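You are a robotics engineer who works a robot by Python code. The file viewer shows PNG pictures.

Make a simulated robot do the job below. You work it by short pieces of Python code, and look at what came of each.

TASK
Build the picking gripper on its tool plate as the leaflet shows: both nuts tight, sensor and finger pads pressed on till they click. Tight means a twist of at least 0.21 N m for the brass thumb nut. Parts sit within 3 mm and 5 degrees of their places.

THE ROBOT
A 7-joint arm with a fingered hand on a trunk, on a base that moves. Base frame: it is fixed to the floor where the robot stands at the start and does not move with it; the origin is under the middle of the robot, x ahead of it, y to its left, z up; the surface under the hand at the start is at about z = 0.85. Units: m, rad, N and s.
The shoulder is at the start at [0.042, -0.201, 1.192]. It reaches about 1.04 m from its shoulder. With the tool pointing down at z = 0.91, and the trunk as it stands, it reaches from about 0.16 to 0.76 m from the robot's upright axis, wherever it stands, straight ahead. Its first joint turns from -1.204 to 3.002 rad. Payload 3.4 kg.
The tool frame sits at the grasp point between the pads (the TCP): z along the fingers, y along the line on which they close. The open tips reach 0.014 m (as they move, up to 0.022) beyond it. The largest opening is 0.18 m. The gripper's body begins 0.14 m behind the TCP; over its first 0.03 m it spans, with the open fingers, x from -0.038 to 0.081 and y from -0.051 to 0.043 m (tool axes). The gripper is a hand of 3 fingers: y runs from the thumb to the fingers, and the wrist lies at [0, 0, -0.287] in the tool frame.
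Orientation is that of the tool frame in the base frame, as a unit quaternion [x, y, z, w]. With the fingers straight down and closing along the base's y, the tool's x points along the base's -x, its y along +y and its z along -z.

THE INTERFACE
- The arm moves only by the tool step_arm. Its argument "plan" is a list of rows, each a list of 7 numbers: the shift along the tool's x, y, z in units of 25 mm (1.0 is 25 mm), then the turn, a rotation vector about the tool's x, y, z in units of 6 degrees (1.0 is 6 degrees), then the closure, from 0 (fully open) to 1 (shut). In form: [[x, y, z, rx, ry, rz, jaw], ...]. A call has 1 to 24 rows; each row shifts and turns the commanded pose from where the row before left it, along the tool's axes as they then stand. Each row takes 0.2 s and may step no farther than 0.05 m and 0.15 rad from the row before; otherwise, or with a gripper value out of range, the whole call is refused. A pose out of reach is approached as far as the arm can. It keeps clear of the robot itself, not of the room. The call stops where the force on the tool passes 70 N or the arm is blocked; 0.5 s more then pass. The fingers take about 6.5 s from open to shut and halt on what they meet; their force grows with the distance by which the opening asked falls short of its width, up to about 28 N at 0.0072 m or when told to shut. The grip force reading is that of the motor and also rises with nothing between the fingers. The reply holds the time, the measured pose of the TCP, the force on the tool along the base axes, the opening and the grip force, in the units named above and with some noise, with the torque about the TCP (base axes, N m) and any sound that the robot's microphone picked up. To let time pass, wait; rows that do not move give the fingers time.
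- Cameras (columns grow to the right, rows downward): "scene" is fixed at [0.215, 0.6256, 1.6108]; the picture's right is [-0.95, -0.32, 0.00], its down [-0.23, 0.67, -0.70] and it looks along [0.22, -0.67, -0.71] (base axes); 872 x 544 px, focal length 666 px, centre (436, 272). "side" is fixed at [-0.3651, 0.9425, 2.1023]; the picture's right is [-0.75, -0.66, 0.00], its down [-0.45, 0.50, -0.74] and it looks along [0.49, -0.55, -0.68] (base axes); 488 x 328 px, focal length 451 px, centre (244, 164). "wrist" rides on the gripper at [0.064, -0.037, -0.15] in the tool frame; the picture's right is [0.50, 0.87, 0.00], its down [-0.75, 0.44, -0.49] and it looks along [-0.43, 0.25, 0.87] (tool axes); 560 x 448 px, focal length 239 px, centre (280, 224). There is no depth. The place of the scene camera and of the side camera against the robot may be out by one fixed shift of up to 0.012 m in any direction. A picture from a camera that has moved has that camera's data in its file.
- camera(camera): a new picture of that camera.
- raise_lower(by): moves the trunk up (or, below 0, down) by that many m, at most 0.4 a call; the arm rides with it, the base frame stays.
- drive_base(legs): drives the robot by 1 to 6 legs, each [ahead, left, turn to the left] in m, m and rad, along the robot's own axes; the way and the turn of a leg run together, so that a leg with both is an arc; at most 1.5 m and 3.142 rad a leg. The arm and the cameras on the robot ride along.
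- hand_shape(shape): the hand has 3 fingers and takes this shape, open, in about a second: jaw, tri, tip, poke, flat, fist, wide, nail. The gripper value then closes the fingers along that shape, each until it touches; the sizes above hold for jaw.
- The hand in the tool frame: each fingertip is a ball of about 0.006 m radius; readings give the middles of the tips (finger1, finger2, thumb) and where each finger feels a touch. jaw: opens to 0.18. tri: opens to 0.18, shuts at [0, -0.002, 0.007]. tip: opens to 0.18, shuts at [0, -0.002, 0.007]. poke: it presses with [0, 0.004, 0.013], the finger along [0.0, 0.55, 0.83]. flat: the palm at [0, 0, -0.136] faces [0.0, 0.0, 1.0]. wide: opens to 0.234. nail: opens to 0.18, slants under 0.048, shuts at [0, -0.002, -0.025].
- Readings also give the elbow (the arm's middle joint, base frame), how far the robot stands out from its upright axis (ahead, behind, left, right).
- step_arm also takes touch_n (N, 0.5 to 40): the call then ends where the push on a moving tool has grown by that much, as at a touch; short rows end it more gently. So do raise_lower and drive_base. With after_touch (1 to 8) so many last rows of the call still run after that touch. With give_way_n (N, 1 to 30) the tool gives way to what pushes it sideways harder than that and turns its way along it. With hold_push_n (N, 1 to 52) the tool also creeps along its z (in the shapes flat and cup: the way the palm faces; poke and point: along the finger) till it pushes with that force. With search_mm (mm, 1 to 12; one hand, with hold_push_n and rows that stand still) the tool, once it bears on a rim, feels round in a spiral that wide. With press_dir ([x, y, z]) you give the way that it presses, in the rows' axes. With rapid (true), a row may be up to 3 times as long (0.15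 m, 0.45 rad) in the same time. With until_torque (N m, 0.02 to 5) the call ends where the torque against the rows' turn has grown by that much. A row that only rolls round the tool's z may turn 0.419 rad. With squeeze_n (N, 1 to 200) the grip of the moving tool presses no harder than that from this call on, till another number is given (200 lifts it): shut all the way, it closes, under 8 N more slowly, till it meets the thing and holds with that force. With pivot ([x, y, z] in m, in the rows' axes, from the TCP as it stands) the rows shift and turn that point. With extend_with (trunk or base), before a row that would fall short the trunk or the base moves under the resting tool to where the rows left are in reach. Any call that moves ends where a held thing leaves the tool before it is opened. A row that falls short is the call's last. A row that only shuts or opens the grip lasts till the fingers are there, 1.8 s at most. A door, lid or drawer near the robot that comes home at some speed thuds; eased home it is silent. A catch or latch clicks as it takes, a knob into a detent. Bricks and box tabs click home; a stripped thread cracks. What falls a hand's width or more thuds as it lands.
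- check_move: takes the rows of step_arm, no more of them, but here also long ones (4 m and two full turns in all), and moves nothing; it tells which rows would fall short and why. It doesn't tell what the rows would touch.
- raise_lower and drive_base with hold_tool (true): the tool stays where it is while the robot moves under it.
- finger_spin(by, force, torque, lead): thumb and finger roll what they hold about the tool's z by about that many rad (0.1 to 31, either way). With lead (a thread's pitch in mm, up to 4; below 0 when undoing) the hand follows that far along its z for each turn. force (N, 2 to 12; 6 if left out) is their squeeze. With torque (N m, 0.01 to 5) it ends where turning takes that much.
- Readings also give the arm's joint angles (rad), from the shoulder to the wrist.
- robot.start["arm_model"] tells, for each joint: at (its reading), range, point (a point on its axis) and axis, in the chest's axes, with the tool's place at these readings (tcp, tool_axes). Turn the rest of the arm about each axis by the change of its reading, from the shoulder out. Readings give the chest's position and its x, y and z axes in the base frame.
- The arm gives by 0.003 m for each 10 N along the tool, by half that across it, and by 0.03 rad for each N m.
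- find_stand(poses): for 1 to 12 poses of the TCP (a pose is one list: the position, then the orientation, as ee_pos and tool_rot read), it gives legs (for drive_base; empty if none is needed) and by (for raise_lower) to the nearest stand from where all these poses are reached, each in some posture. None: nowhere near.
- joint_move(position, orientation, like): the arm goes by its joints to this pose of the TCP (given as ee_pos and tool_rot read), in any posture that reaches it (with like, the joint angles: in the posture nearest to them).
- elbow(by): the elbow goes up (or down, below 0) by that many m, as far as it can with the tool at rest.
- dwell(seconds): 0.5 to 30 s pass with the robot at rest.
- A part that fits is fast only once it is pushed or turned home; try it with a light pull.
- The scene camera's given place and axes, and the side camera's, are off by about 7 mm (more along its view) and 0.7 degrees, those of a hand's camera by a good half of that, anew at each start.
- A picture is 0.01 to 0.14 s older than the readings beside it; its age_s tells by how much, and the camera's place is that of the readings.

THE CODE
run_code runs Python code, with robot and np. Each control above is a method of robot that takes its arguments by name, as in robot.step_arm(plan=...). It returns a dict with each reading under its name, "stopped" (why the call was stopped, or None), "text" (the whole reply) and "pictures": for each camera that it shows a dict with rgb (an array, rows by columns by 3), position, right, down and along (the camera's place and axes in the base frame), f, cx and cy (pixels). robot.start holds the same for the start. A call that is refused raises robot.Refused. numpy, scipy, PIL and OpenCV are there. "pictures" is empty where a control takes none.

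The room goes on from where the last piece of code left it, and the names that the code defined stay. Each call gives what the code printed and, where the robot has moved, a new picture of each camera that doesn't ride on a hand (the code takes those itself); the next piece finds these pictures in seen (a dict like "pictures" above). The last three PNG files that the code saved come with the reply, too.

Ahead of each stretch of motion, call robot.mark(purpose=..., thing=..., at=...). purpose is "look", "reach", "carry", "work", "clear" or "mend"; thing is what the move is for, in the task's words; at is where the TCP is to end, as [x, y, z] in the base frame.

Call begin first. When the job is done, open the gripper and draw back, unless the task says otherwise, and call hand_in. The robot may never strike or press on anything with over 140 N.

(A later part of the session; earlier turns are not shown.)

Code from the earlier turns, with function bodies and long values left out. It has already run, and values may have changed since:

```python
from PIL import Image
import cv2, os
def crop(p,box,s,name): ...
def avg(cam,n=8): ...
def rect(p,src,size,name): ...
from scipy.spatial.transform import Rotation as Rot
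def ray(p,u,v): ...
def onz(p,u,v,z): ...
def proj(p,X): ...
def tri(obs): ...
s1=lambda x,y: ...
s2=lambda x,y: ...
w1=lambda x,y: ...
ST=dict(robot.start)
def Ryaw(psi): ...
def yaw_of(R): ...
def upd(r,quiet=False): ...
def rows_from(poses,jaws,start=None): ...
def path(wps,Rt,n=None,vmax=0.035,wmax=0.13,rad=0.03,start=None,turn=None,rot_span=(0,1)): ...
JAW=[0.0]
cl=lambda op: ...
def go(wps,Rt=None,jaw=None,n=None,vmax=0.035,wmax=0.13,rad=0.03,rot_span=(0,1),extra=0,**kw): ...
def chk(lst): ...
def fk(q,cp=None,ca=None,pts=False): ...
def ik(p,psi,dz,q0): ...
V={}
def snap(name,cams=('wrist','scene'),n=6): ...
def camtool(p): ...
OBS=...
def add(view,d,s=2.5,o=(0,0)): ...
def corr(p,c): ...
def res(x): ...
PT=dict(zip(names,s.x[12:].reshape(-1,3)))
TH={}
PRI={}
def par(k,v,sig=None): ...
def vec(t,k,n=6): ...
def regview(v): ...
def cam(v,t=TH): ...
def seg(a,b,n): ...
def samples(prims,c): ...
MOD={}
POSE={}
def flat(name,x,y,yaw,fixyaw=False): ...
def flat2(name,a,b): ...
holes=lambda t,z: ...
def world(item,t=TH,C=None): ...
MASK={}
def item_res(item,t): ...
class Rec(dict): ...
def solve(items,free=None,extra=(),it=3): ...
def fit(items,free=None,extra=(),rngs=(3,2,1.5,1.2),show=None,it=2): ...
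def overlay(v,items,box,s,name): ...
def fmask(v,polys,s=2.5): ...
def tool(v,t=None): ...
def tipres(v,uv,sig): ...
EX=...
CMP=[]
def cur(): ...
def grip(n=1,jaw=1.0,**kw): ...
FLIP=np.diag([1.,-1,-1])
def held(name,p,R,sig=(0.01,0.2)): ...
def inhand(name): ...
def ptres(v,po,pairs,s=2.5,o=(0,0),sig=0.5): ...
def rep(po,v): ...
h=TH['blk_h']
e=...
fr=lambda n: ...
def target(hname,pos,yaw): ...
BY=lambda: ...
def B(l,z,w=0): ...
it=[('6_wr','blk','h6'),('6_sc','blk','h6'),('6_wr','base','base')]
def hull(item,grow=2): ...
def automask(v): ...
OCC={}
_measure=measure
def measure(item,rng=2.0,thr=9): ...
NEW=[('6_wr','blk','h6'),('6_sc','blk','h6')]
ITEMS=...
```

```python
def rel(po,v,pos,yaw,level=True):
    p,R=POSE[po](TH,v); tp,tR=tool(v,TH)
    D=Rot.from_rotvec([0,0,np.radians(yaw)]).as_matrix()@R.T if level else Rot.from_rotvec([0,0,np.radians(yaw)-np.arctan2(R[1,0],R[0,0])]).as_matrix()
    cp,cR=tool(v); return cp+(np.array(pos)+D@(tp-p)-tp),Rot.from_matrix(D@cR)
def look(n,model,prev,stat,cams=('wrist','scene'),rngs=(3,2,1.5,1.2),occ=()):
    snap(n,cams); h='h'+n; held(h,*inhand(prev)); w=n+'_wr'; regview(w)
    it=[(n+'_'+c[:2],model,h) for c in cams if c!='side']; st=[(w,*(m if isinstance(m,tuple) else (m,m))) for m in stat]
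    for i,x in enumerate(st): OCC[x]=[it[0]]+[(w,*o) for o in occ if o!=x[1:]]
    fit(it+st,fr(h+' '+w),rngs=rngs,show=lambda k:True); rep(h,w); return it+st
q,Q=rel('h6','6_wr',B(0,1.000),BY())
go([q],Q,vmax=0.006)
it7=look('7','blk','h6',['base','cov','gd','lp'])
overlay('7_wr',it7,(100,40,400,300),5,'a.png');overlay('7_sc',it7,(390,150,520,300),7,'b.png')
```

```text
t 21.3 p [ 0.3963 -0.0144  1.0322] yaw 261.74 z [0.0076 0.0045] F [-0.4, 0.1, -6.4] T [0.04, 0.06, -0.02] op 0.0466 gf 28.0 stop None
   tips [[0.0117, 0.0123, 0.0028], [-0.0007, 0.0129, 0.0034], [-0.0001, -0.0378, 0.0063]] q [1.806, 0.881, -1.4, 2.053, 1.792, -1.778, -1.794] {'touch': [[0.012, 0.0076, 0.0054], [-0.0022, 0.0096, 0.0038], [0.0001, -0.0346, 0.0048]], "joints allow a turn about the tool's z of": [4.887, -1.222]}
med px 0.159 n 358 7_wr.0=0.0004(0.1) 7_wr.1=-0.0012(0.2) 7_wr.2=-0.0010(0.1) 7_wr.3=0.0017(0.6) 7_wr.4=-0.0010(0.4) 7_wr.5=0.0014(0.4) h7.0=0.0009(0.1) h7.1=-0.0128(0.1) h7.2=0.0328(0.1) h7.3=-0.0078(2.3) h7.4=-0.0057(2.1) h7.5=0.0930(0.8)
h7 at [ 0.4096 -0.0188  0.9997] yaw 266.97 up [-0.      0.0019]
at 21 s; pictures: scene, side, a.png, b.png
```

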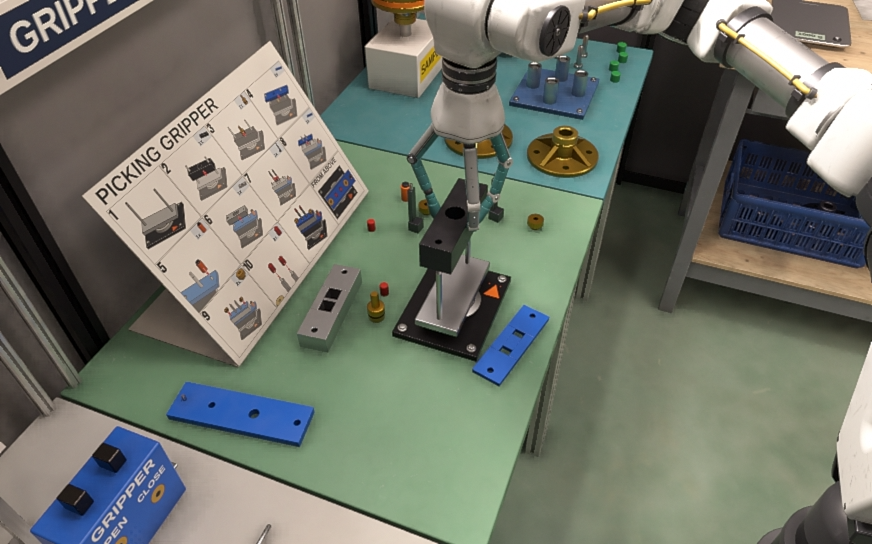

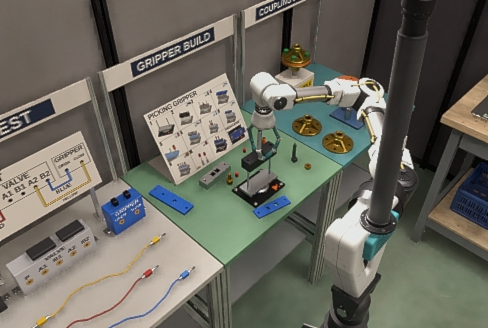

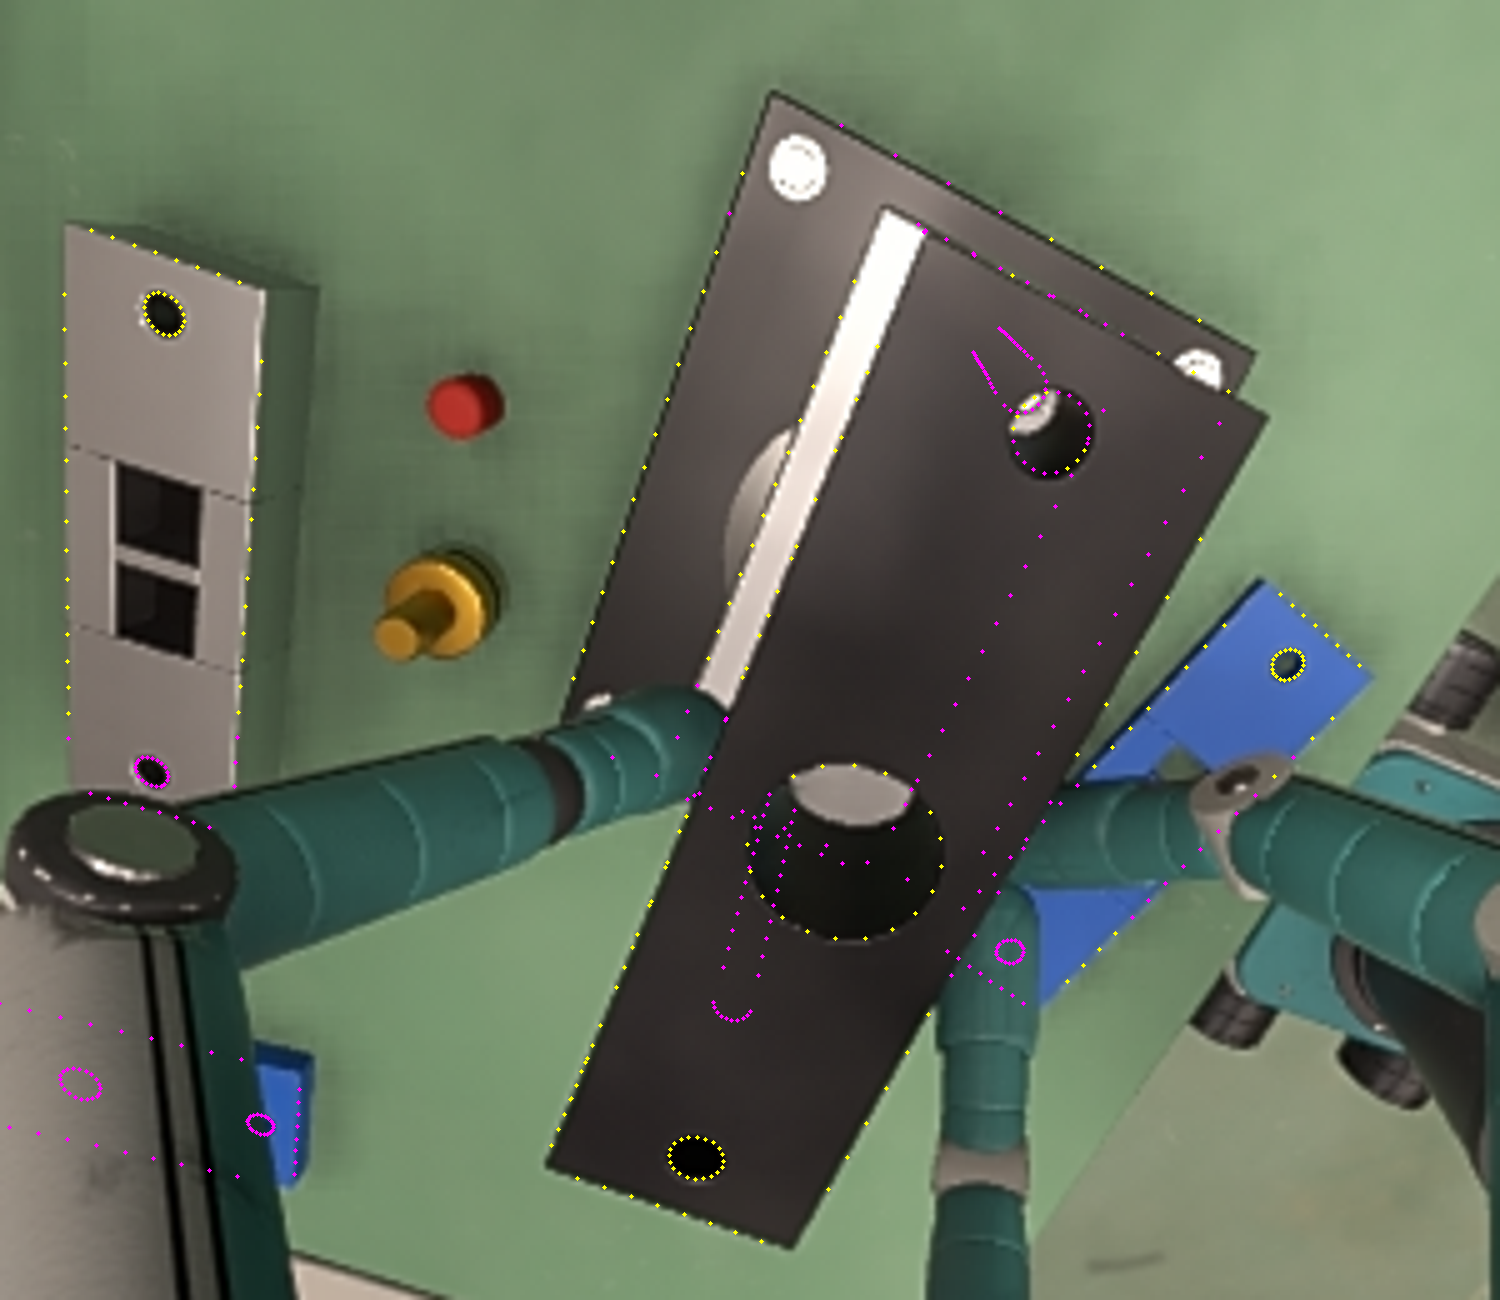

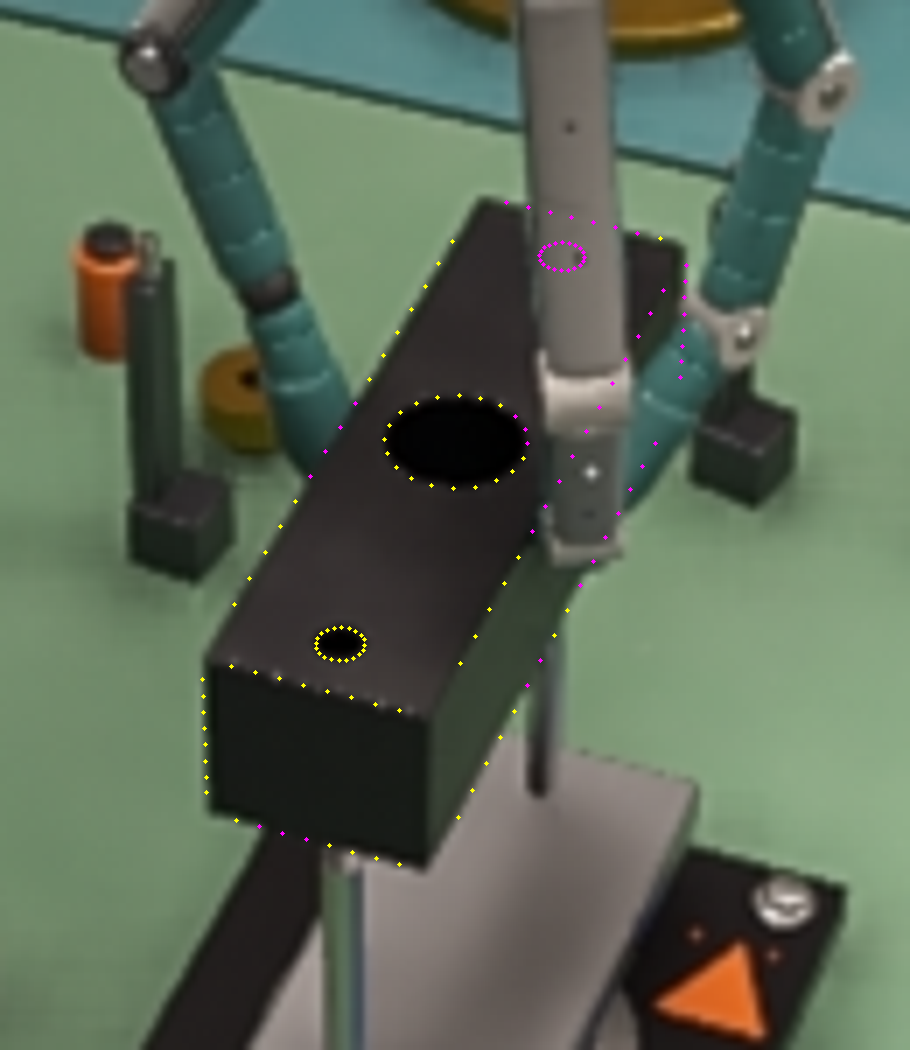

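```python
def regview(v):
    if v.endswith('wr') and f'{v}.0' not in TH:
        for i in range(6): par(f'{v}.{i}',0,0.0007 if i<3 else 0.0014)
for k in list(PRI):
    if '_wr.' in k: PRI[k]=(0,0.0007 if int(k[-1])<3 else 0.0014)
ITEMS+=it7
q,Q=rel('h7','7_wr',B(0,0.997),BY(),level=False)
r=go([q,q-[0,0,0.110]],Q,vmax=0.005,rad=0.001,touch_n=5)
it8=look('8','blk','h7',['base','cov','gd'])
overlay('8_wr',it8,(0,0,560,448),2.5,'a.png');overlay('8_sc',it8,(380,190,530,370),6,'b.png')
```

```text
t 26.4 p [ 0.3971 -0.0166  0.9252] yaw 261.72 z [0.0097 0.0042] F [1.2, -0.2, -1.9] T [0.01, 0.08, 0.05] op 0.0469 gf 28.2 stop None
   tips [[0.0117, 0.0123, 0.0028], [-0.0007, 0.0129, 0.0034], [-0.0003, -0.0385, 0.0059]] q [1.639, 0.913, -1.503, 2.114, 1.59, -1.623, -1.798] {'touch': [[0.0116, 0.0082, 0.0049], [-0.0015, 0.0088, 0.0048], [0.0003, -0.0346, 0.0059]], "joints allow a turn about the tool's z of": [4.712, -1.047]}
t 27.4 p [ 0.397  -0.017   0.9248] yaw 261.72 z [0.0079 0.0033] F [0.7, 0.9, -3.2] T [0.06, 0.04, 0.03] op 0.0475 gf 27.9 stop stopped in row 2: the force on the tool changed by as much as was asked; the commanded pose now lies on the row's line, as far along as the tool got
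   tips [[0.0109, 0.0118, 0.0032], [-0.0007, 0.0129, 0.0034], [-0.0003, -0.0385, 0.0059]] q [1.637, 0.913, -1.501, 2.112, 1.59, -1.625, -1.799] {'touch': [[0.011, 0.0075, 0.005], [-0.002, 0.0098, 0.0044], [0.0009, -0.0364, 0.0057]], "joints allow a turn about the tool's z of": [4.712, -1.047], 'stopped in row 2': "the force on the tool changed by as much as was asked; the commanded pose now lies on the row's line, as far along as the tool got"}
med px 0.184 n 309 8_wr.0=-0.0000(0.1) 8_wr.1=-0.0006(0.2) 8_wr.2=0.0005(0.1) 8_wr.3=-0.0004(0.8) 8_wr.4=0.0001(0.5) 8_wr.5=0.0003(0.4) h8.0=0.0006(0.1) h8.1=-0.0129(0.2) h8.2=0.0324(0.1) h8.3=-0.0109(5.3) h8.4=-0.0016(2.5) h8.5=0.0926(1.1)
h8 at [ 0.41   -0.0195  0.8917] yaw 267.02 up [ 0.0034 -0.003 ]
at 27 s; pictures: scene, side, a.png, b.png
```

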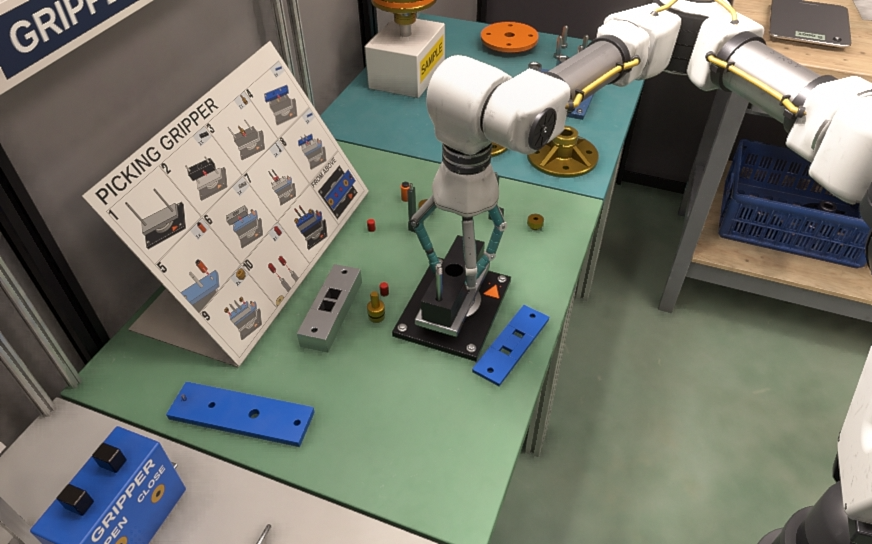

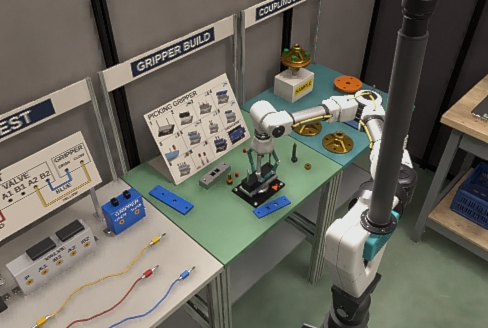

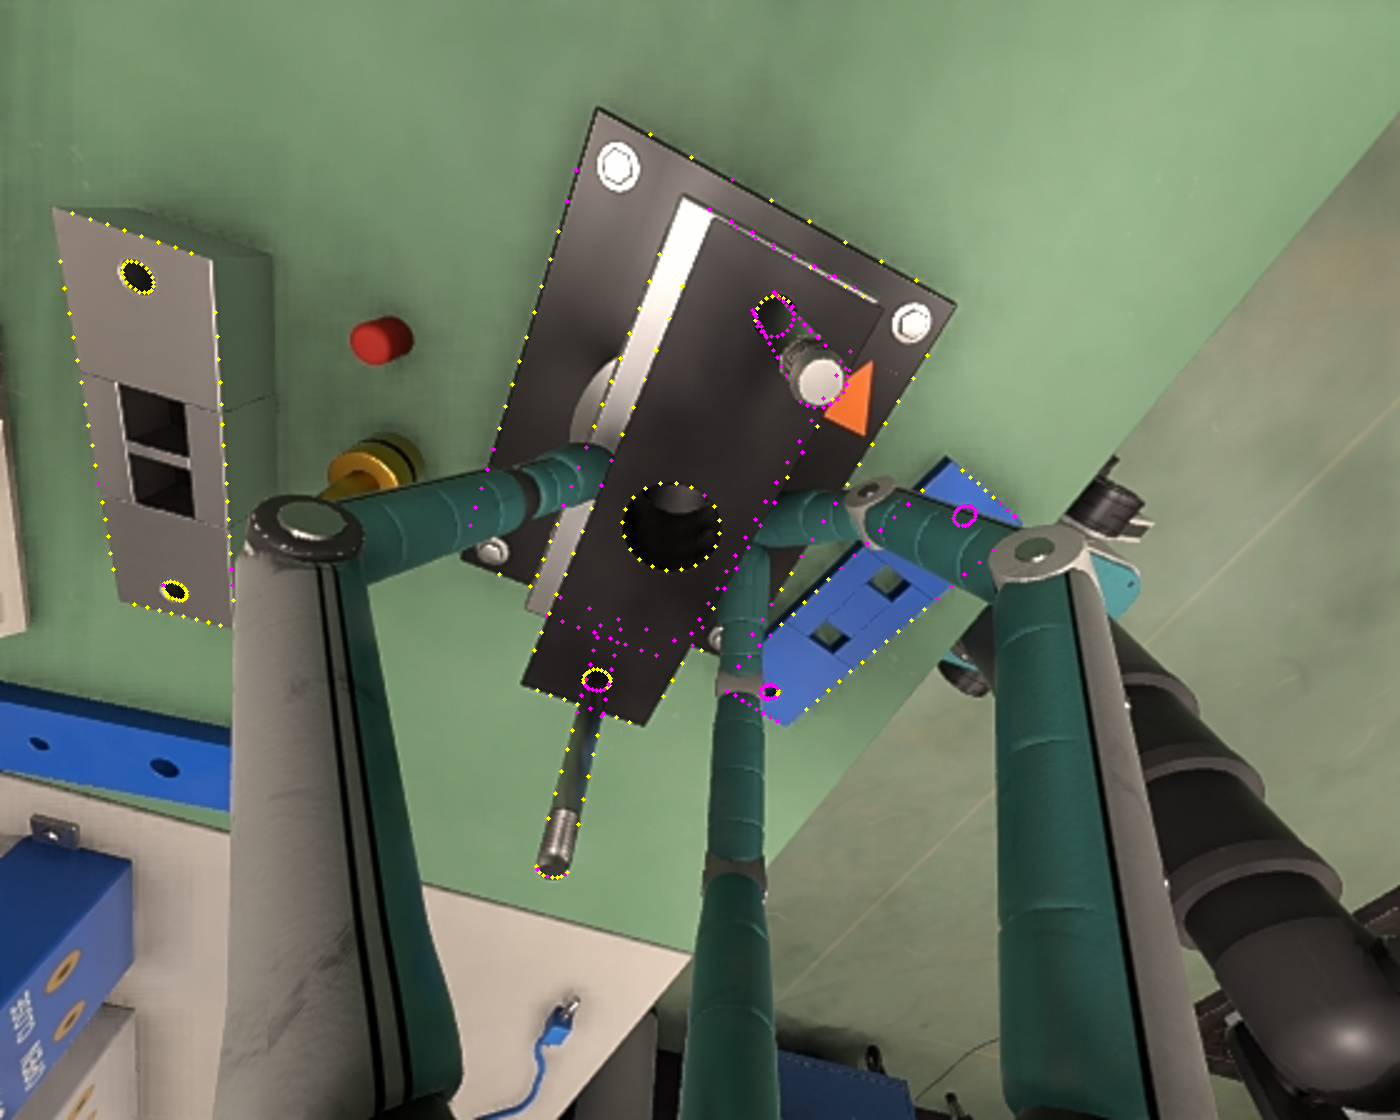

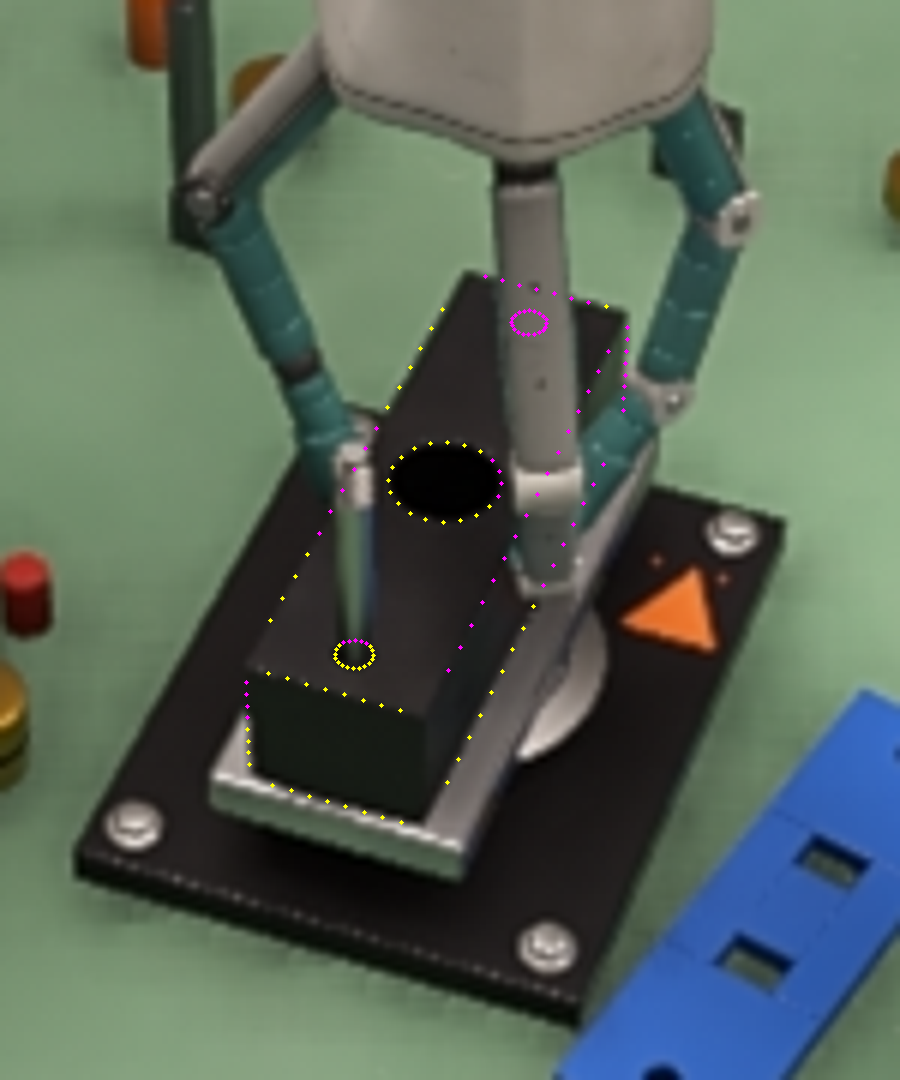

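```python
ITEMS+=it8
fit(ITEMS,extra=EX,rngs=(1.5,1.2))
def T3(*obs):
    X,e=tri([(cam(v),*uv) for v,uv in obs]); print(X,e); return X
for n in ['pist_top','pad1','pad2','sens','nut1','jaw1_top']:
    print(n,end=' '); PT[n]=T3(*[(v,(u,w)) for v,k,u,w in OBS if k==n])
for k,v in dict(ps_r=0.0125,ps_h=0.024,ps_r2=0.0057,ps_H=0.05,pad_r=0.0063,pad_h=0.018,se_r=0.008,se_h=0.03,se_r2=0.0055,se_H=0.033,nut_r=0.012,nut_h=0.016,nut_h0=0.006,nut_hr=0.0033).items(): par(k,v,0.003)
MOD['pist']=lambda t:[('cyl',0,0,0,t['ps_h'],t['ps_r'],'tvb'),('cyl',0,0,t['ps_h'],t['ps_H'],t['ps_r2'],'tv')]
MOD['pad']=lambda t:[('cyl',0,0,0,t['pad_h'],t['pad_r'],'fvb')]
MOD['sens']=lambda t:[('cyl',0,0,0,t['se_h'],t['se_r'],'vb'),('cyl',0,0,t['se_h'],t['se_H'],t['se_r2'],'fb')]
MOD['nut']=lambda t:[('cyl',0,0,t['nut_h0'],t['nut_h'],t['nut_r'],'tv'),('circ',0,0,t['nut_h'],t['nut_hr'])]
for n,k in dict(pist='pist_top',pad1='pad1',pad2='pad2',sens='sens',nut1='nut1').items(): flat(n,*PT[k][:2],0,True)
flat('nut2',*onz(cam('0_sc'),*s1(1022,274),0.866)[:2],0,True)
SM=[(v,'pist','pist') for v in('0_sc','0_wr','1_wr','2_wr','6_wr','7_wr')]+[(v,'pad','pad1') for v in('0_sc','0_wr','6_wr','7_wr','8_wr')]+[(v,m,p) for v in('0_sc','0_wr','1_wr') for m,p in(('pad','pad2'),('sens','sens'),('nut','nut1'))]+[('0_sc','nut','nut2')]
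fit(SM,lambda k:k.startswith(('pist','pad','ps_','se','nut')),rngs=(2.5,2,1.5,1.2))
overlay('0_sc',SM,(350,165,560,335),7,'a.png');overlay('0_wr',SM,(120,0,320,190),7,'b.png')
```

```text
med px 0.174 n 3202 L=0.0724(0.1) W=0.0219(0.0) base.a=-1.6220(2.2) base.x=0.4096(0.4) base.y=-0.0191(0.4) blk.a=-2.4771(2.2) blk.x=0.3650(0.5) blk.y=0.2113(0.5) blk2.a=-2.4941(2.3) blk2.x=0.3806(0.4) blk2.y=0.1959(0.5) blk_h=0.0390(0.2) bore=0.0135(0.0) bp_L=0.0845(0.2) bp_W=0.0647(0.1) bp_h=0.0106(0.3) cov.a=1.2884(2.3) cov.x=0.3087(0.4) cov.y=0.0240(0.4) cov_h=0.0069(0.2) cs0=-0.0007(1.4) cs1=0.0031(1.0) cs2=0.0019(1.4) cs3=0.0003(0.9) cs4=-0.0051(1.6) cs5=0.0082(1.5) cw0=-0.0027(0.3) cw1=-0.0038(0.3) cw2=-0.0070(0.6) cw3=0.0018(0.8) cw4=-0.0018(1.2) cw5=-0.0025(1.9) gd.a=1.6267(2.3) gd.x=0.5809(0.5) gd.y=0.0472(0.5) gd_W=0.0220(0.1) gd_h=0.0288(0.2) h6.0=0.0009(0.3) h6.1=-0.0126(0.3) h6.2=0.0327(0.6) h6.3=-0.0067(2.4) h6.4=-0.0067(2.4) h6.5=0.0940(2.3) h7.0=0.0011(0.3) h7.1=-0.0127(0.3) h7.2=0.0325(0.6) h7.3=-0.0071(2.4) h7.4=-0.0064(2.3) h7.5=0.0926(2.2) h8.0=0.0009(0.3) h8.1=-0.0128(0.3) h8.2=0.0321(0.6) h8.3=-0.0119(5.5) h8.4=-0.0018(2.7) h8.5=0.0922(2.4) hr=0.0045(0.0) hs=0.0600(0.1) lp.a=0.0917(2.3) lp.x=0.5996(0.6) lp.y=0.2476(0.6) lp_L=0.1121(0.2) lp_W=0.0271(0.1) lp_h=0.0112(0.2) lp_r=0.0066(0.1) rod_h=0.1448(0.3) rod_r=0.0037(0.0) tp_L=0.0739(0.1) tp_W=0.0310(0.1) tp_h=0.0397(0.3) zt=0.8508(0.8)
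pist_top [0.5141 0.0339 0.9015] [array([-0.2,  0.1]), array([0.1, 0.1]), array([ 0. , -0.4]), array([-0.7, -0. ])]
pad1 [ 0.5208 -0.0152  0.8689] [array([-0., -0.]), array([ 0., -0.])]
pad2 [ 0.5956 -0.1473  0.8695] [array([ 0.3, -0.1]), array([-0.2,  0.1]), array([0.4, 0.1])]
sens [ 0.5692 -0.2441  0.8825] [array([0.2, 0.3]), array([0.1, 0.2]), array([-0.5,  0.1])]
nut1 [ 0.5228 -0.2203  0.8677] [array([0. , 0.2]), array([ 0. , -0.1]), array([-0.3,  0.1])]
jaw1_top [ 0.531  -0.1736  0.9446] [array([0.1, 0. ]), array([-0. ,  0.2])]
med px 0.186 n 1180 nut1.a=-0.0000(0.1) nut1.x=0.5230(0.1) nut1.y=-0.2199(0.2) nut2.a=0.0000(0.1) nut2.x=0.3330(0.1) nut2.y=-0.2402(0.4) nut_h=0.0169(0.3) nut_h0=0.0060(3.0) nut_hr=0.0036(0.1) nut_r=0.0137(0.1) pad1.a=-0.0000(0.1) pad1.x=0.5208(0.1) pad1.y=-0.0150(0.1) pad2.a=-0.0000(0.1) pad2.x=0.5971(0.1) pad2.y=-0.1474(0.1) pad_h=0.0168(0.2) pad_r=0.0068(0.0) pist.a=-0.0000(0.1) pist.x=0.5141(0.0) pist.y=0.0341(0.0) ps_H=0.0504(0.1) ps_h=0.0247(0.2) ps_r=0.0125(0.0) ps_r2=0.0054(0.0) se_H=0.0329(0.4) se_h=0.0297(0.4) se_r=0.0086(0.1) se_r2=0.0063(0.2) sens.a=-0.0000(0.1) sens.x=0.5694(0.1) sens.y=-0.2435(0.2)
at 27 s; pictures: a.png, b.png
```

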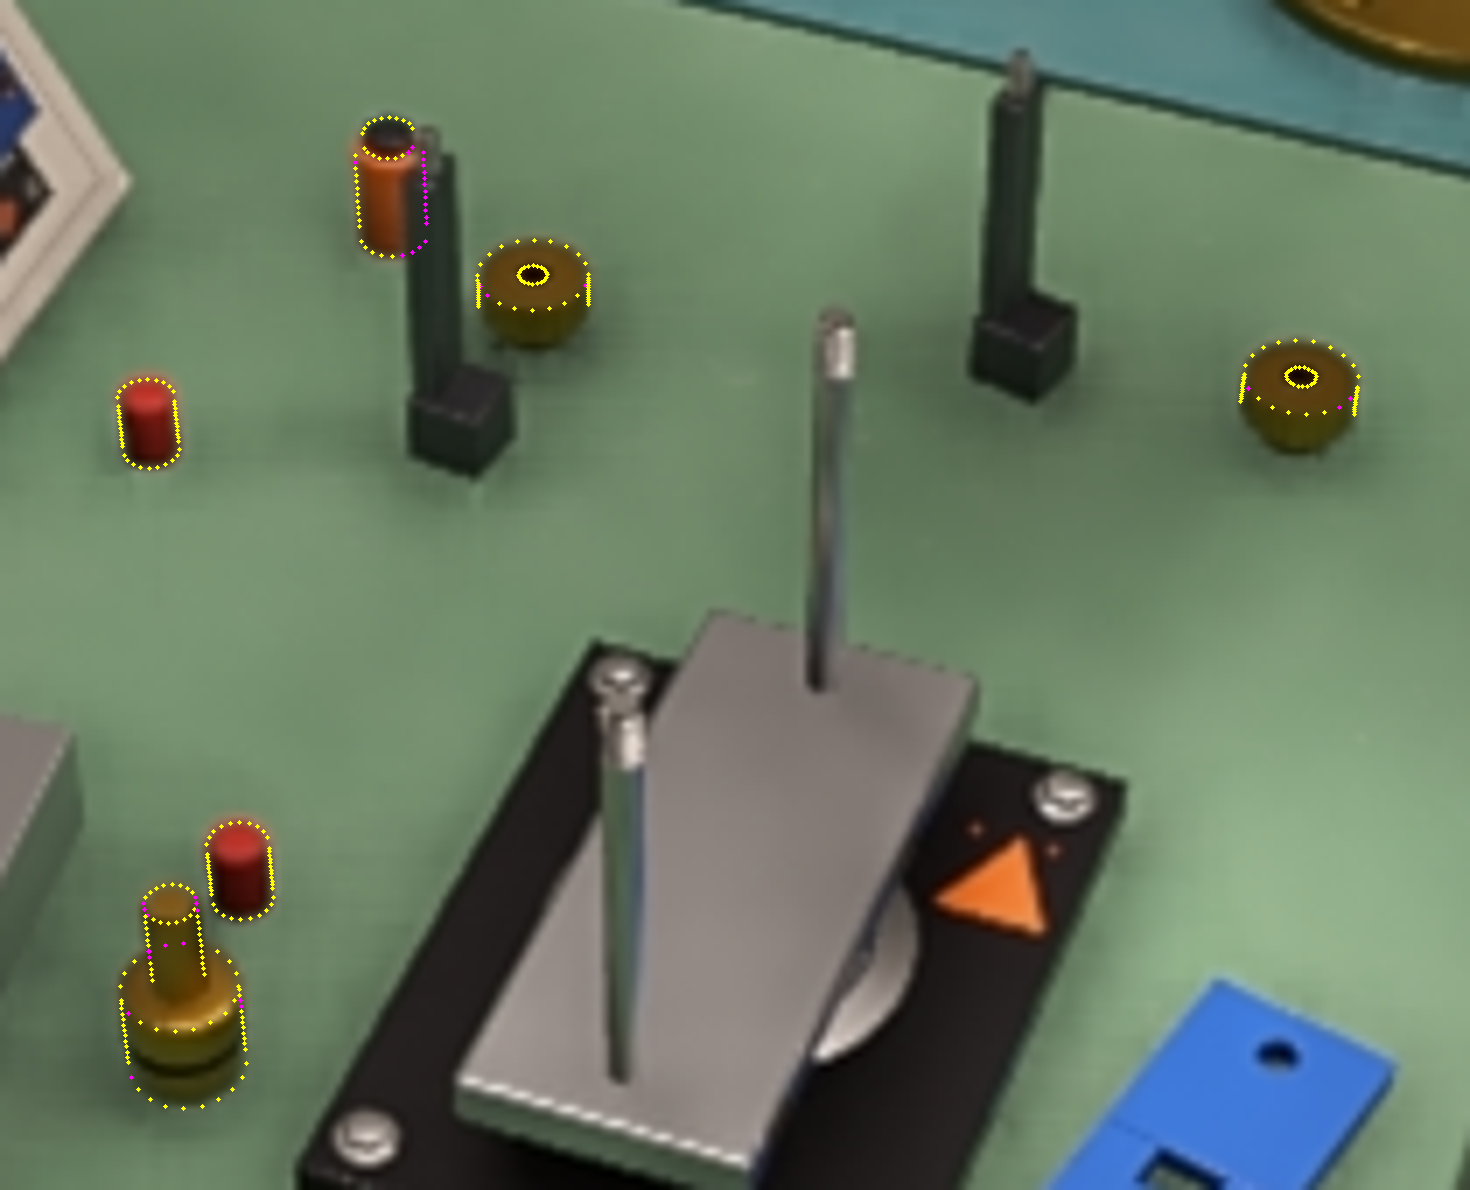

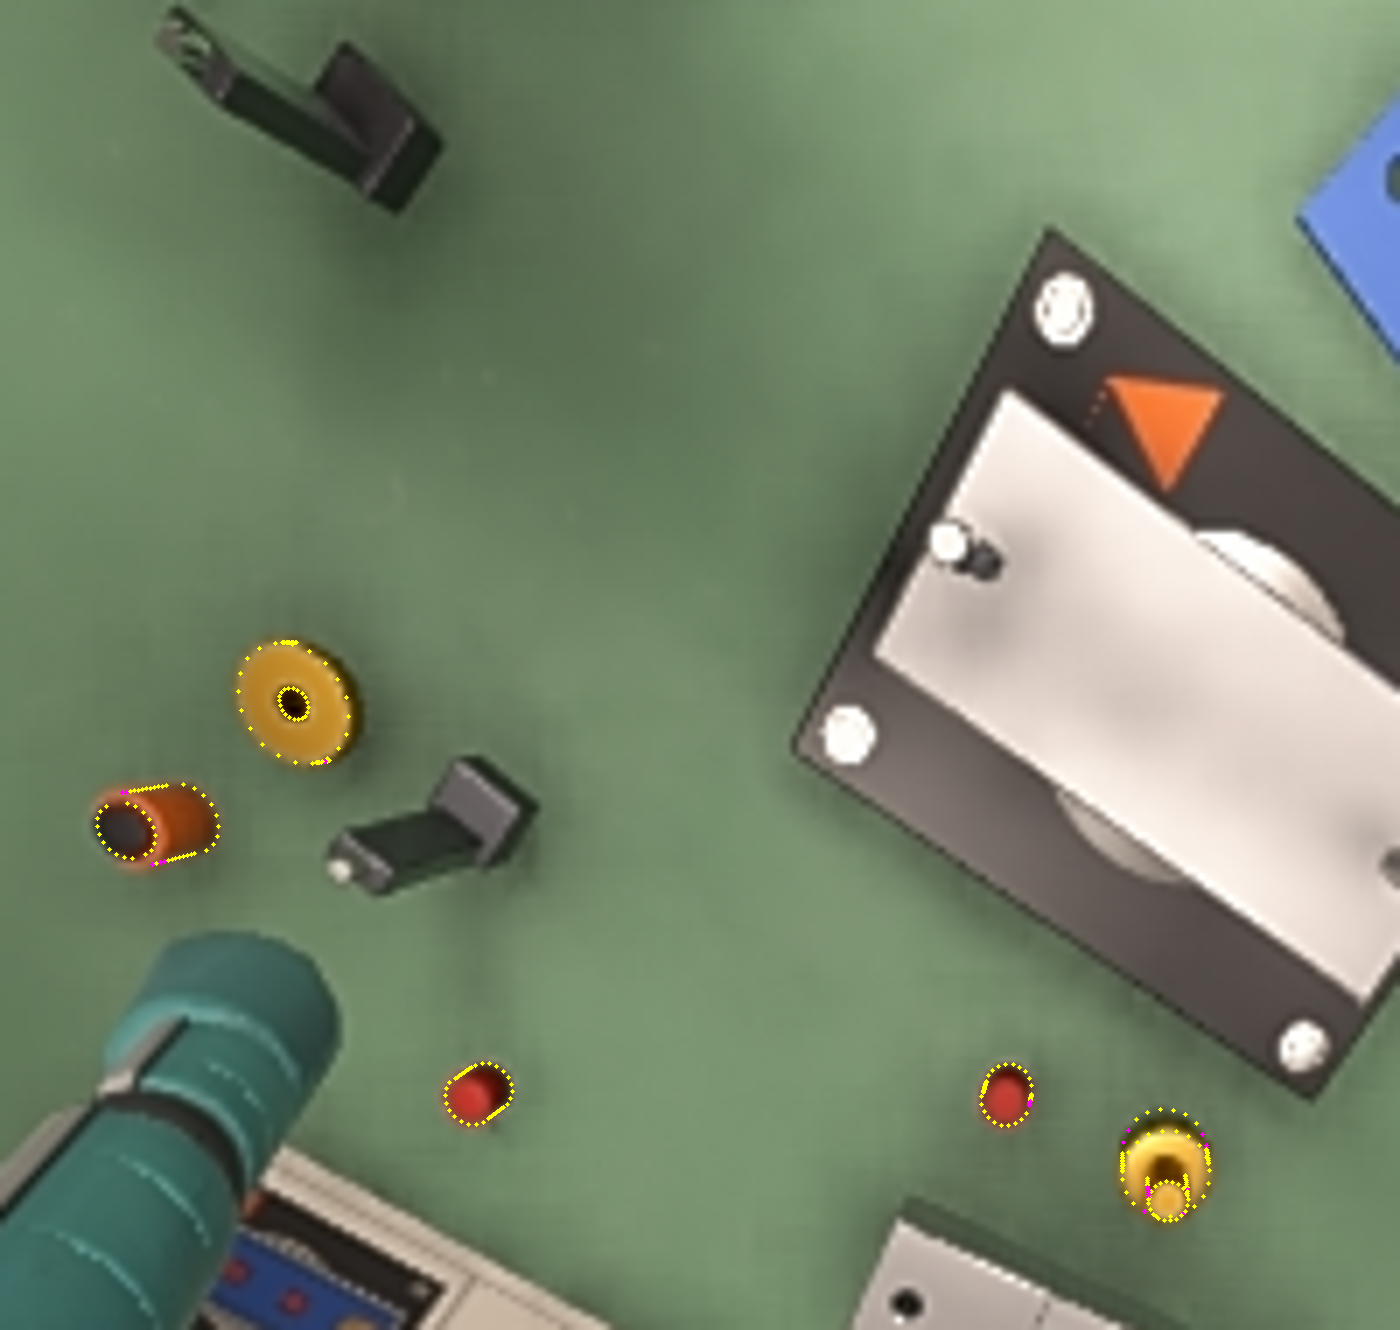

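```python
def cur():
    if ST.get('_c')!=ST['clock']:
        p,R=tool(robot.camera(camera='wrist')['pictures']['wrist'])
        CMP.append(np.r_[R.T@(np.array(ST['ee_pos'])-p),(Rot.from_matrix(R).inv()*Rot.from_quat(ST['tool_rot'])).as_rotvec()])
        ST['_p']=((p+ST['ee_pos'])/2,Rot.concatenate([Rot.from_matrix(R),Rot.from_quat(ST['tool_rot'])]).mean()); ST['_c']=ST['clock']
    return ST['_p']
def setcur(v):
    assert V[v]['st']['clock']==ST['clock']
    cur(); p,R=tool(v,TH); ST['_p']=(p,Rot.from_matrix(R))
def rel(po,v,pos,yaw,level=True,pt=(0,0,0)):
    setcur(v); p,R=POSE[po](TH,v); p=p+R@np.array(pt); tp,tR=tool(v,TH)
    D=Rot.from_rotvec([0,0,np.radians(yaw)]).as_matrix()@R.T if level else Rot.from_rotvec([0,0,np.radians(yaw)-np.arctan2(R[1,0],R[0,0])]).as_matrix()
    return np.array(pos)+D@(tp-p),Rot.from_matrix(D@tR)
def onbase(name,z,l=0,w=0,yaw=0):
    par(name+'.l',l,0.0007);par(name+'.w',w,0.0007);par(name+'.a',np.radians(yaw),0.01);par(name+'.z',z,0.002)
    def f(t,v):
        R=Rot.from_rotvec([0,0,t['base.a']]).as_matrix()
        return np.array([t['base.x'],t['base.y'],t['zt']])+R@[t[name+'.l'],t[name+'.w'],t[name+'.z']],Rot.from_rotvec([0,0,t['base.a']+t[name+'.a']]).as_matrix()
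    POSE[name]=f
def see(n,stat,mov='',occ={},cams=('wrist',),rngs=(3,2,1.5,1.2)):
    snap(n,cams); w=n+'_wr'; regview(w); tup=lambda m:(w,*(m if isinstance(m,tuple) else (m,m)))
    it=[tup(m) for m in stat]
    for a,b in occ.items(): OCC[tup(a)]=[tup(x) for x in b]
    fit(it,fr(w+' '+mov),rngs=rngs,show=lambda k:True); setcur(w); print('tool',cur()[0],yaw_of(cur()[1])); return it
onbase('Blk',0.040)
XY=lambda n,z:np.array([TH[n+'.x'],TH[n+'.y'],z])
setcur('8_wr'); p0,R0=cur()
robot.mark(purpose='clear',thing='black cylinder block',at=[float(p0[0]),float(p0[1]),1.02])
grip(1,cl(0.078))
robot.mark(purpose='reach',thing='brass piston',at=XY('pist',0.9025).tolist())
def go2(wps,Rt,jaws,**kw):
    pk={k:kw.pop(k) for k in ('n','vmax','wmax','rad','rot_span') if k in kw}
    ps=path(wps,Rt,**pk); js=[jaws(i,p) for i,(p,_) in enumerate(ps)]; rows=rows_from(ps,js); JAW[0]=js[-1]
    for i in range(0,len(rows),24):
        r=upd(robot.step_arm(plan=rows[i:i+24],**kw))
        if r['stopped']: break
    return r
if ST['opening']>0.07:
    go2([(p0[0],p0[1],1.035),XY('pist',1.035),XY('pist',0.935)],235,lambda i,p:cl(0.078) if i<3 else cl(0.034),rad=0.035,rot_span=(0.3,0.85),vmax=0.03)
    it9=see('9',['pist',('pad','pad1'),'gd','base',('blk','Blk')],'pist',{'base':[('blk','Blk')]})
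    overlay('9_wr',it9,(0,0,560,448),2.5,'a.png')
```

```text
t 30.0 p [ 0.3963 -0.0168  0.9252] yaw 261.70 z [0.011  0.0041] F [0.0, 0.1, 0.0] T [0.0, 0.03, 0.0] op 0.0779 gf 0.0 stop None
   tips [[0.0387, 0.0229, 0.0069], [-0.0388, 0.0234, 0.0076], [0.0003, -0.0453, 0.007]] q [1.635, 0.915, -1.501, 2.112, 1.587, -1.623, -1.801] {'mean force': [-0.42, 0.01, -0.32], "joints allow a turn about the tool's z of": [4.712, -1.047]}
t 33.2 p [0.5139 0.0343 0.9359] yaw 235.13 z [0.0011 0.0065] F [-0.4, 0.0, 0.5] T [-0.05, -0.01, 0.03] op 0.0329 gf 0.0 stop None
   tips [[0.0206, 0.0116, 0.0069], [-0.0198, 0.0111, 0.0065], [-0.0003, -0.0224, 0.0076]] q [1.663, 0.609, -1.515, 1.641, 1.588, -1.634, -1.503] {"joints allow a turn about the tool's z of": [4.538, -1.396]}
med px 0.300 n 287 9_wr.0=-0.0005(0.2) 9_wr.1=-0.0013(0.2) 9_wr.2=0.0023(0.1) 9_wr.3=-0.0038(0.8) 9_wr.4=0.0009(0.9) 9_wr.5=-0.0006(0.6) pist.a=-0.0000(0.1) pist.x=0.5140(0.1) pist.y=0.0339(0.1)
tool [0.5148 0.034  0.9342] 235.17972944659857
at 33 s; pictures: scene, side, a.png
```

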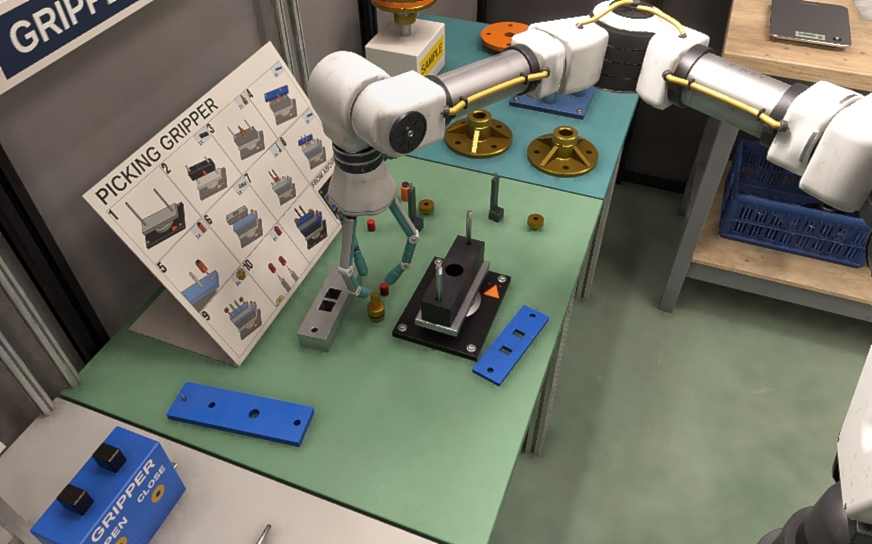

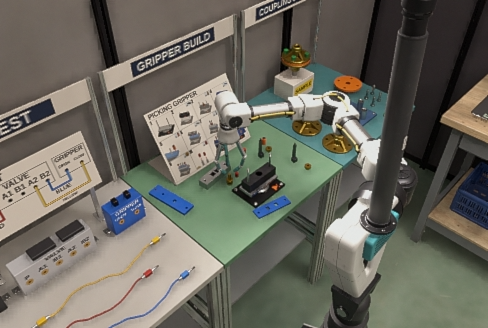

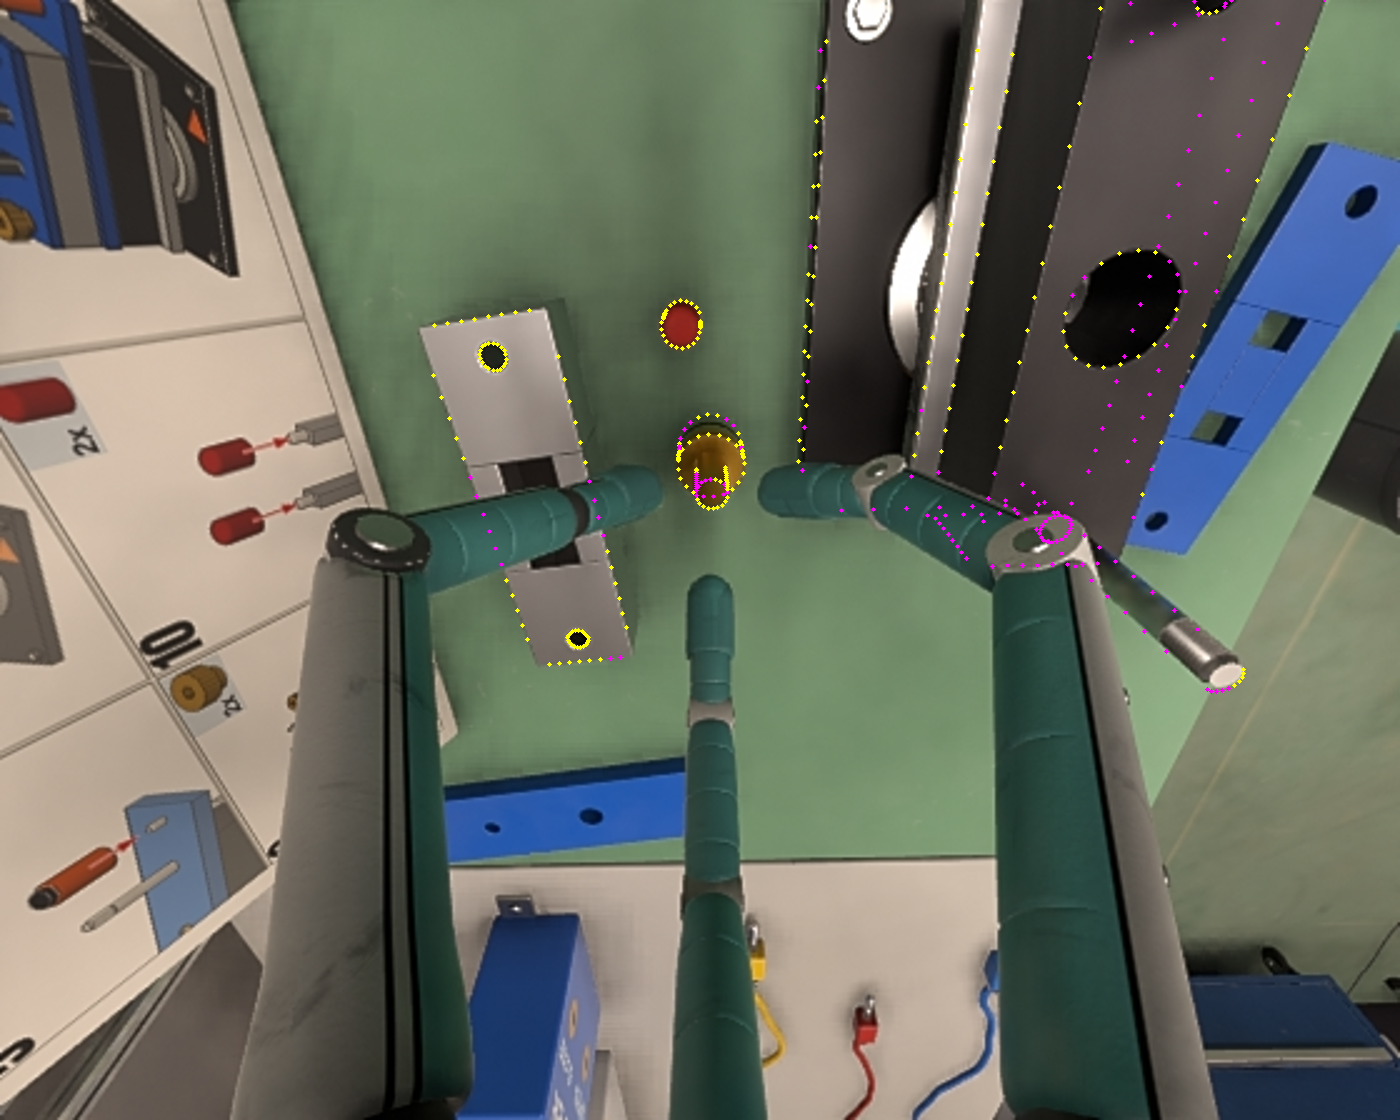

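```python
def proj(p,X):
    d=np.array(X)-np.array(p['position']); z=d@np.array(p['along']); x=(d@np.array(p['right']))/z; y=(d@np.array(p['down']))/z; k=1+p.get('k1',0)*np.minimum(x*x+y*y,3)
    return np.stack([p['cx']+p['f']*x*k,p['cy']+p['f']*y*k],-1)
par('wk1',0,0.01);par('wf',0,0.005)
def cam(v,t=TH):
    regview(v)
    if v.endswith('wr'):
        C=corr(V[v],vec(t,'cw')+vec(t,v+'.')); C['k1']=t['wk1']; C['f']*=1+t['wf']; return C
    return corr(V[v],vec(t,'cs'))
ITEMS+=SM+it9+[('9_wr','cov','cov'),('9_wr','lp','lp')]; OCC[('9_wr','cov','cov')]=[('9_wr','blk','Blk')]
fit(ITEMS,extra=EX,rngs=(2,1.5,1.2),show=lambda k:not k.startswith('h') and ('_wr' not in k or k[0]=='9'))
print(np.mean(CMP,0),np.std(CMP,0),len(CMP))
```

```text
med px 0.175 n 4802 9_wr.0=-0.0004(0.3) 9_wr.1=-0.0002(0.4) 9_wr.2=0.0015(0.3) 9_wr.3=0.0002(0.7) 9_wr.4=0.0015(0.8) 9_wr.5=0.0014(0.6) Blk.a=-0.0057(1.6) Blk.l=-0.0002(0.1) Blk.w=-0.0002(0.2) Blk.z=0.0410(0.3) L=0.0723(0.1) W=0.0219(0.0) base.a=-1.6229(2.0) base.x=0.4094(0.4) base.y=-0.0191(0.4) blk.a=-2.4776(2.1) blk.x=0.3649(0.4) blk.y=0.2110(0.5) blk2.a=-2.4945(2.2) blk2.x=0.3805(0.4) blk2.y=0.1957(0.4) blk_h=0.0390(0.1) bore=0.0135(0.0) bp_L=0.0845(0.1) bp_W=0.0646(0.1) bp_h=0.0107(0.2) cov.a=1.2882(2.1) cov.x=0.3086(0.4) cov.y=0.0239(0.4) cov_h=0.0069(0.2) cs0=-0.0012(1.3) cs1=0.0028(0.7) cs2=0.0026(1.4) cs3=0.0003(0.6) cs4=-0.0043(1.5) cs5=0.0081(1.4) cw0=-0.0028(0.3) cw1=-0.0036(0.3) cw2=-0.0068(0.6) cw3=0.0024(0.7) cw4=-0.0013(1.1) cw5=-0.0016(1.7) gd.a=1.6267(2.1) gd.x=0.5806(0.4) gd.y=0.0469(0.5) gd_W=0.0220(0.1) gd_h=0.0287(0.2) lp.a=0.0909(2.2) lp.x=0.5994(0.6) lp.y=0.2471(0.6) lp_L=0.1120(0.2) lp_W=0.0270(0.1) lp_h=0.0110(0.2) lp_r=0.0066(0.1) nut1.a=-0.0000(0.1) nut1.x=0.5225(0.7) nut1.y=-0.2198(0.7) nut2.a=-0.0000(0.1) nut2.x=0.3328(0.7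) nut2.y=-0.2399(0.8) nut_h=0.0171(0.4) nut_h0=0.0060(3.0) nut_hr=0.0036(0.1) nut_r=0.0137(0.1) pad1.a=-0.0000(0.1) pad1.x=0.5206(0.4) pad1.y=-0.0152(0.4) pad2.a=-0.0000(0.1) pad2.x=0.5967(0.6) pad2.y=-0.1475(0.6) pad_h=0.0167(0.2) pad_r=0.0068(0.0) pist.a=-0.0000(0.1) pist.x=0.5138(0.4) pist.y=0.0339(0.4) ps_H=0.0504(0.2) ps_h=0.0248(0.2) ps_r=0.0125(0.0) ps_r2=0.0054(0.0) rod_h=0.1448(0.3) rod_r=0.0037(0.0) se_H=0.0329(0.4) se_h=0.0298(0.4) se_r=0.0086(0.1) se_r2=0.0064(0.2) sens.a=0.0000(0.1) sens.x=0.5688(0.8) sens.y=-0.2434(0.7) tp_L=0.0738(0.1) tp_W=0.0310(0.1) tp_h=0.0399(0.2) wf=-0.0003(0.8) wk1=-0.0002(0.4) zt=0.8512(0.7)
[-0.0005  0.0007 -0.     -0.0002 -0.0007 -0.0004] [0.0011 0.0009 0.0008 0.0011 0.002  0.0009] 11
at 33 s; pictures: none, as the robot has not moved
```

```python
def cam(v,t=TH):
    regview(v)
    return corr(V[v],vec(t,'cw')+vec(t,v+'.')) if v.endswith('wr') else corr(V[v],vec(t,'cs'))
setcur('9_wr')
r=go([XY('pist',0.9028)],235,jaw=cl(0.024),vmax=0.008,touch_n=4)
if not r['stopped']: grip(1,squeeze_n=12)
snap('10',('wrist',)); overlay('10_wr',[('10_wr','pist','pist')],(200,130,370,270),7,'a.png')
```

```text
t 35.2 p [0.5147 0.0339 0.9031] yaw 235.17 z [ 0.0027 -0.0027] F [0.7, 0.2, 0.0] T [0.0, 0.0, 0.01] op 0.0241 gf 0.1 stop None
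   tips [[0.0141, 0.0085, 0.0083], [-0.0161, 0.0088, 0.0074], [0.0003, -0.0181, 0.0072]] q [1.616, 0.609, -1.534, 1.644, 1.543, -1.597, -1.501] {"joints allow a turn about the tool's z of": [4.538, -1.396]}
t 36.6 p [0.5147 0.034  0.9027] yaw 235.17 z [ 0.0027 -0.0027] F [-0.2, 0.5, 0.6] T [-0.02, 0.04, 0.0] op 0.009 gf 8.5 stop None
   tips [[0.0096, 0.0052, 0.0067], [-0.009, 0.005, 0.0059], [0.0003, -0.0098, 0.0069]] q [1.616, 0.609, -1.534, 1.644, 1.541, -1.597, -1.501] {'mean force': [-0.25, 0.04, 0.15], 'touch': [[0.0046, 0.0023, 0.0076], [-0.0067, 0.0036, 0.0073], [0.0004, -0.005, 0.0073]], "joints allow a turn about the tool's z of": [4.538, -1.396]}
at 37 s; pictures: scene, side, a.png
```

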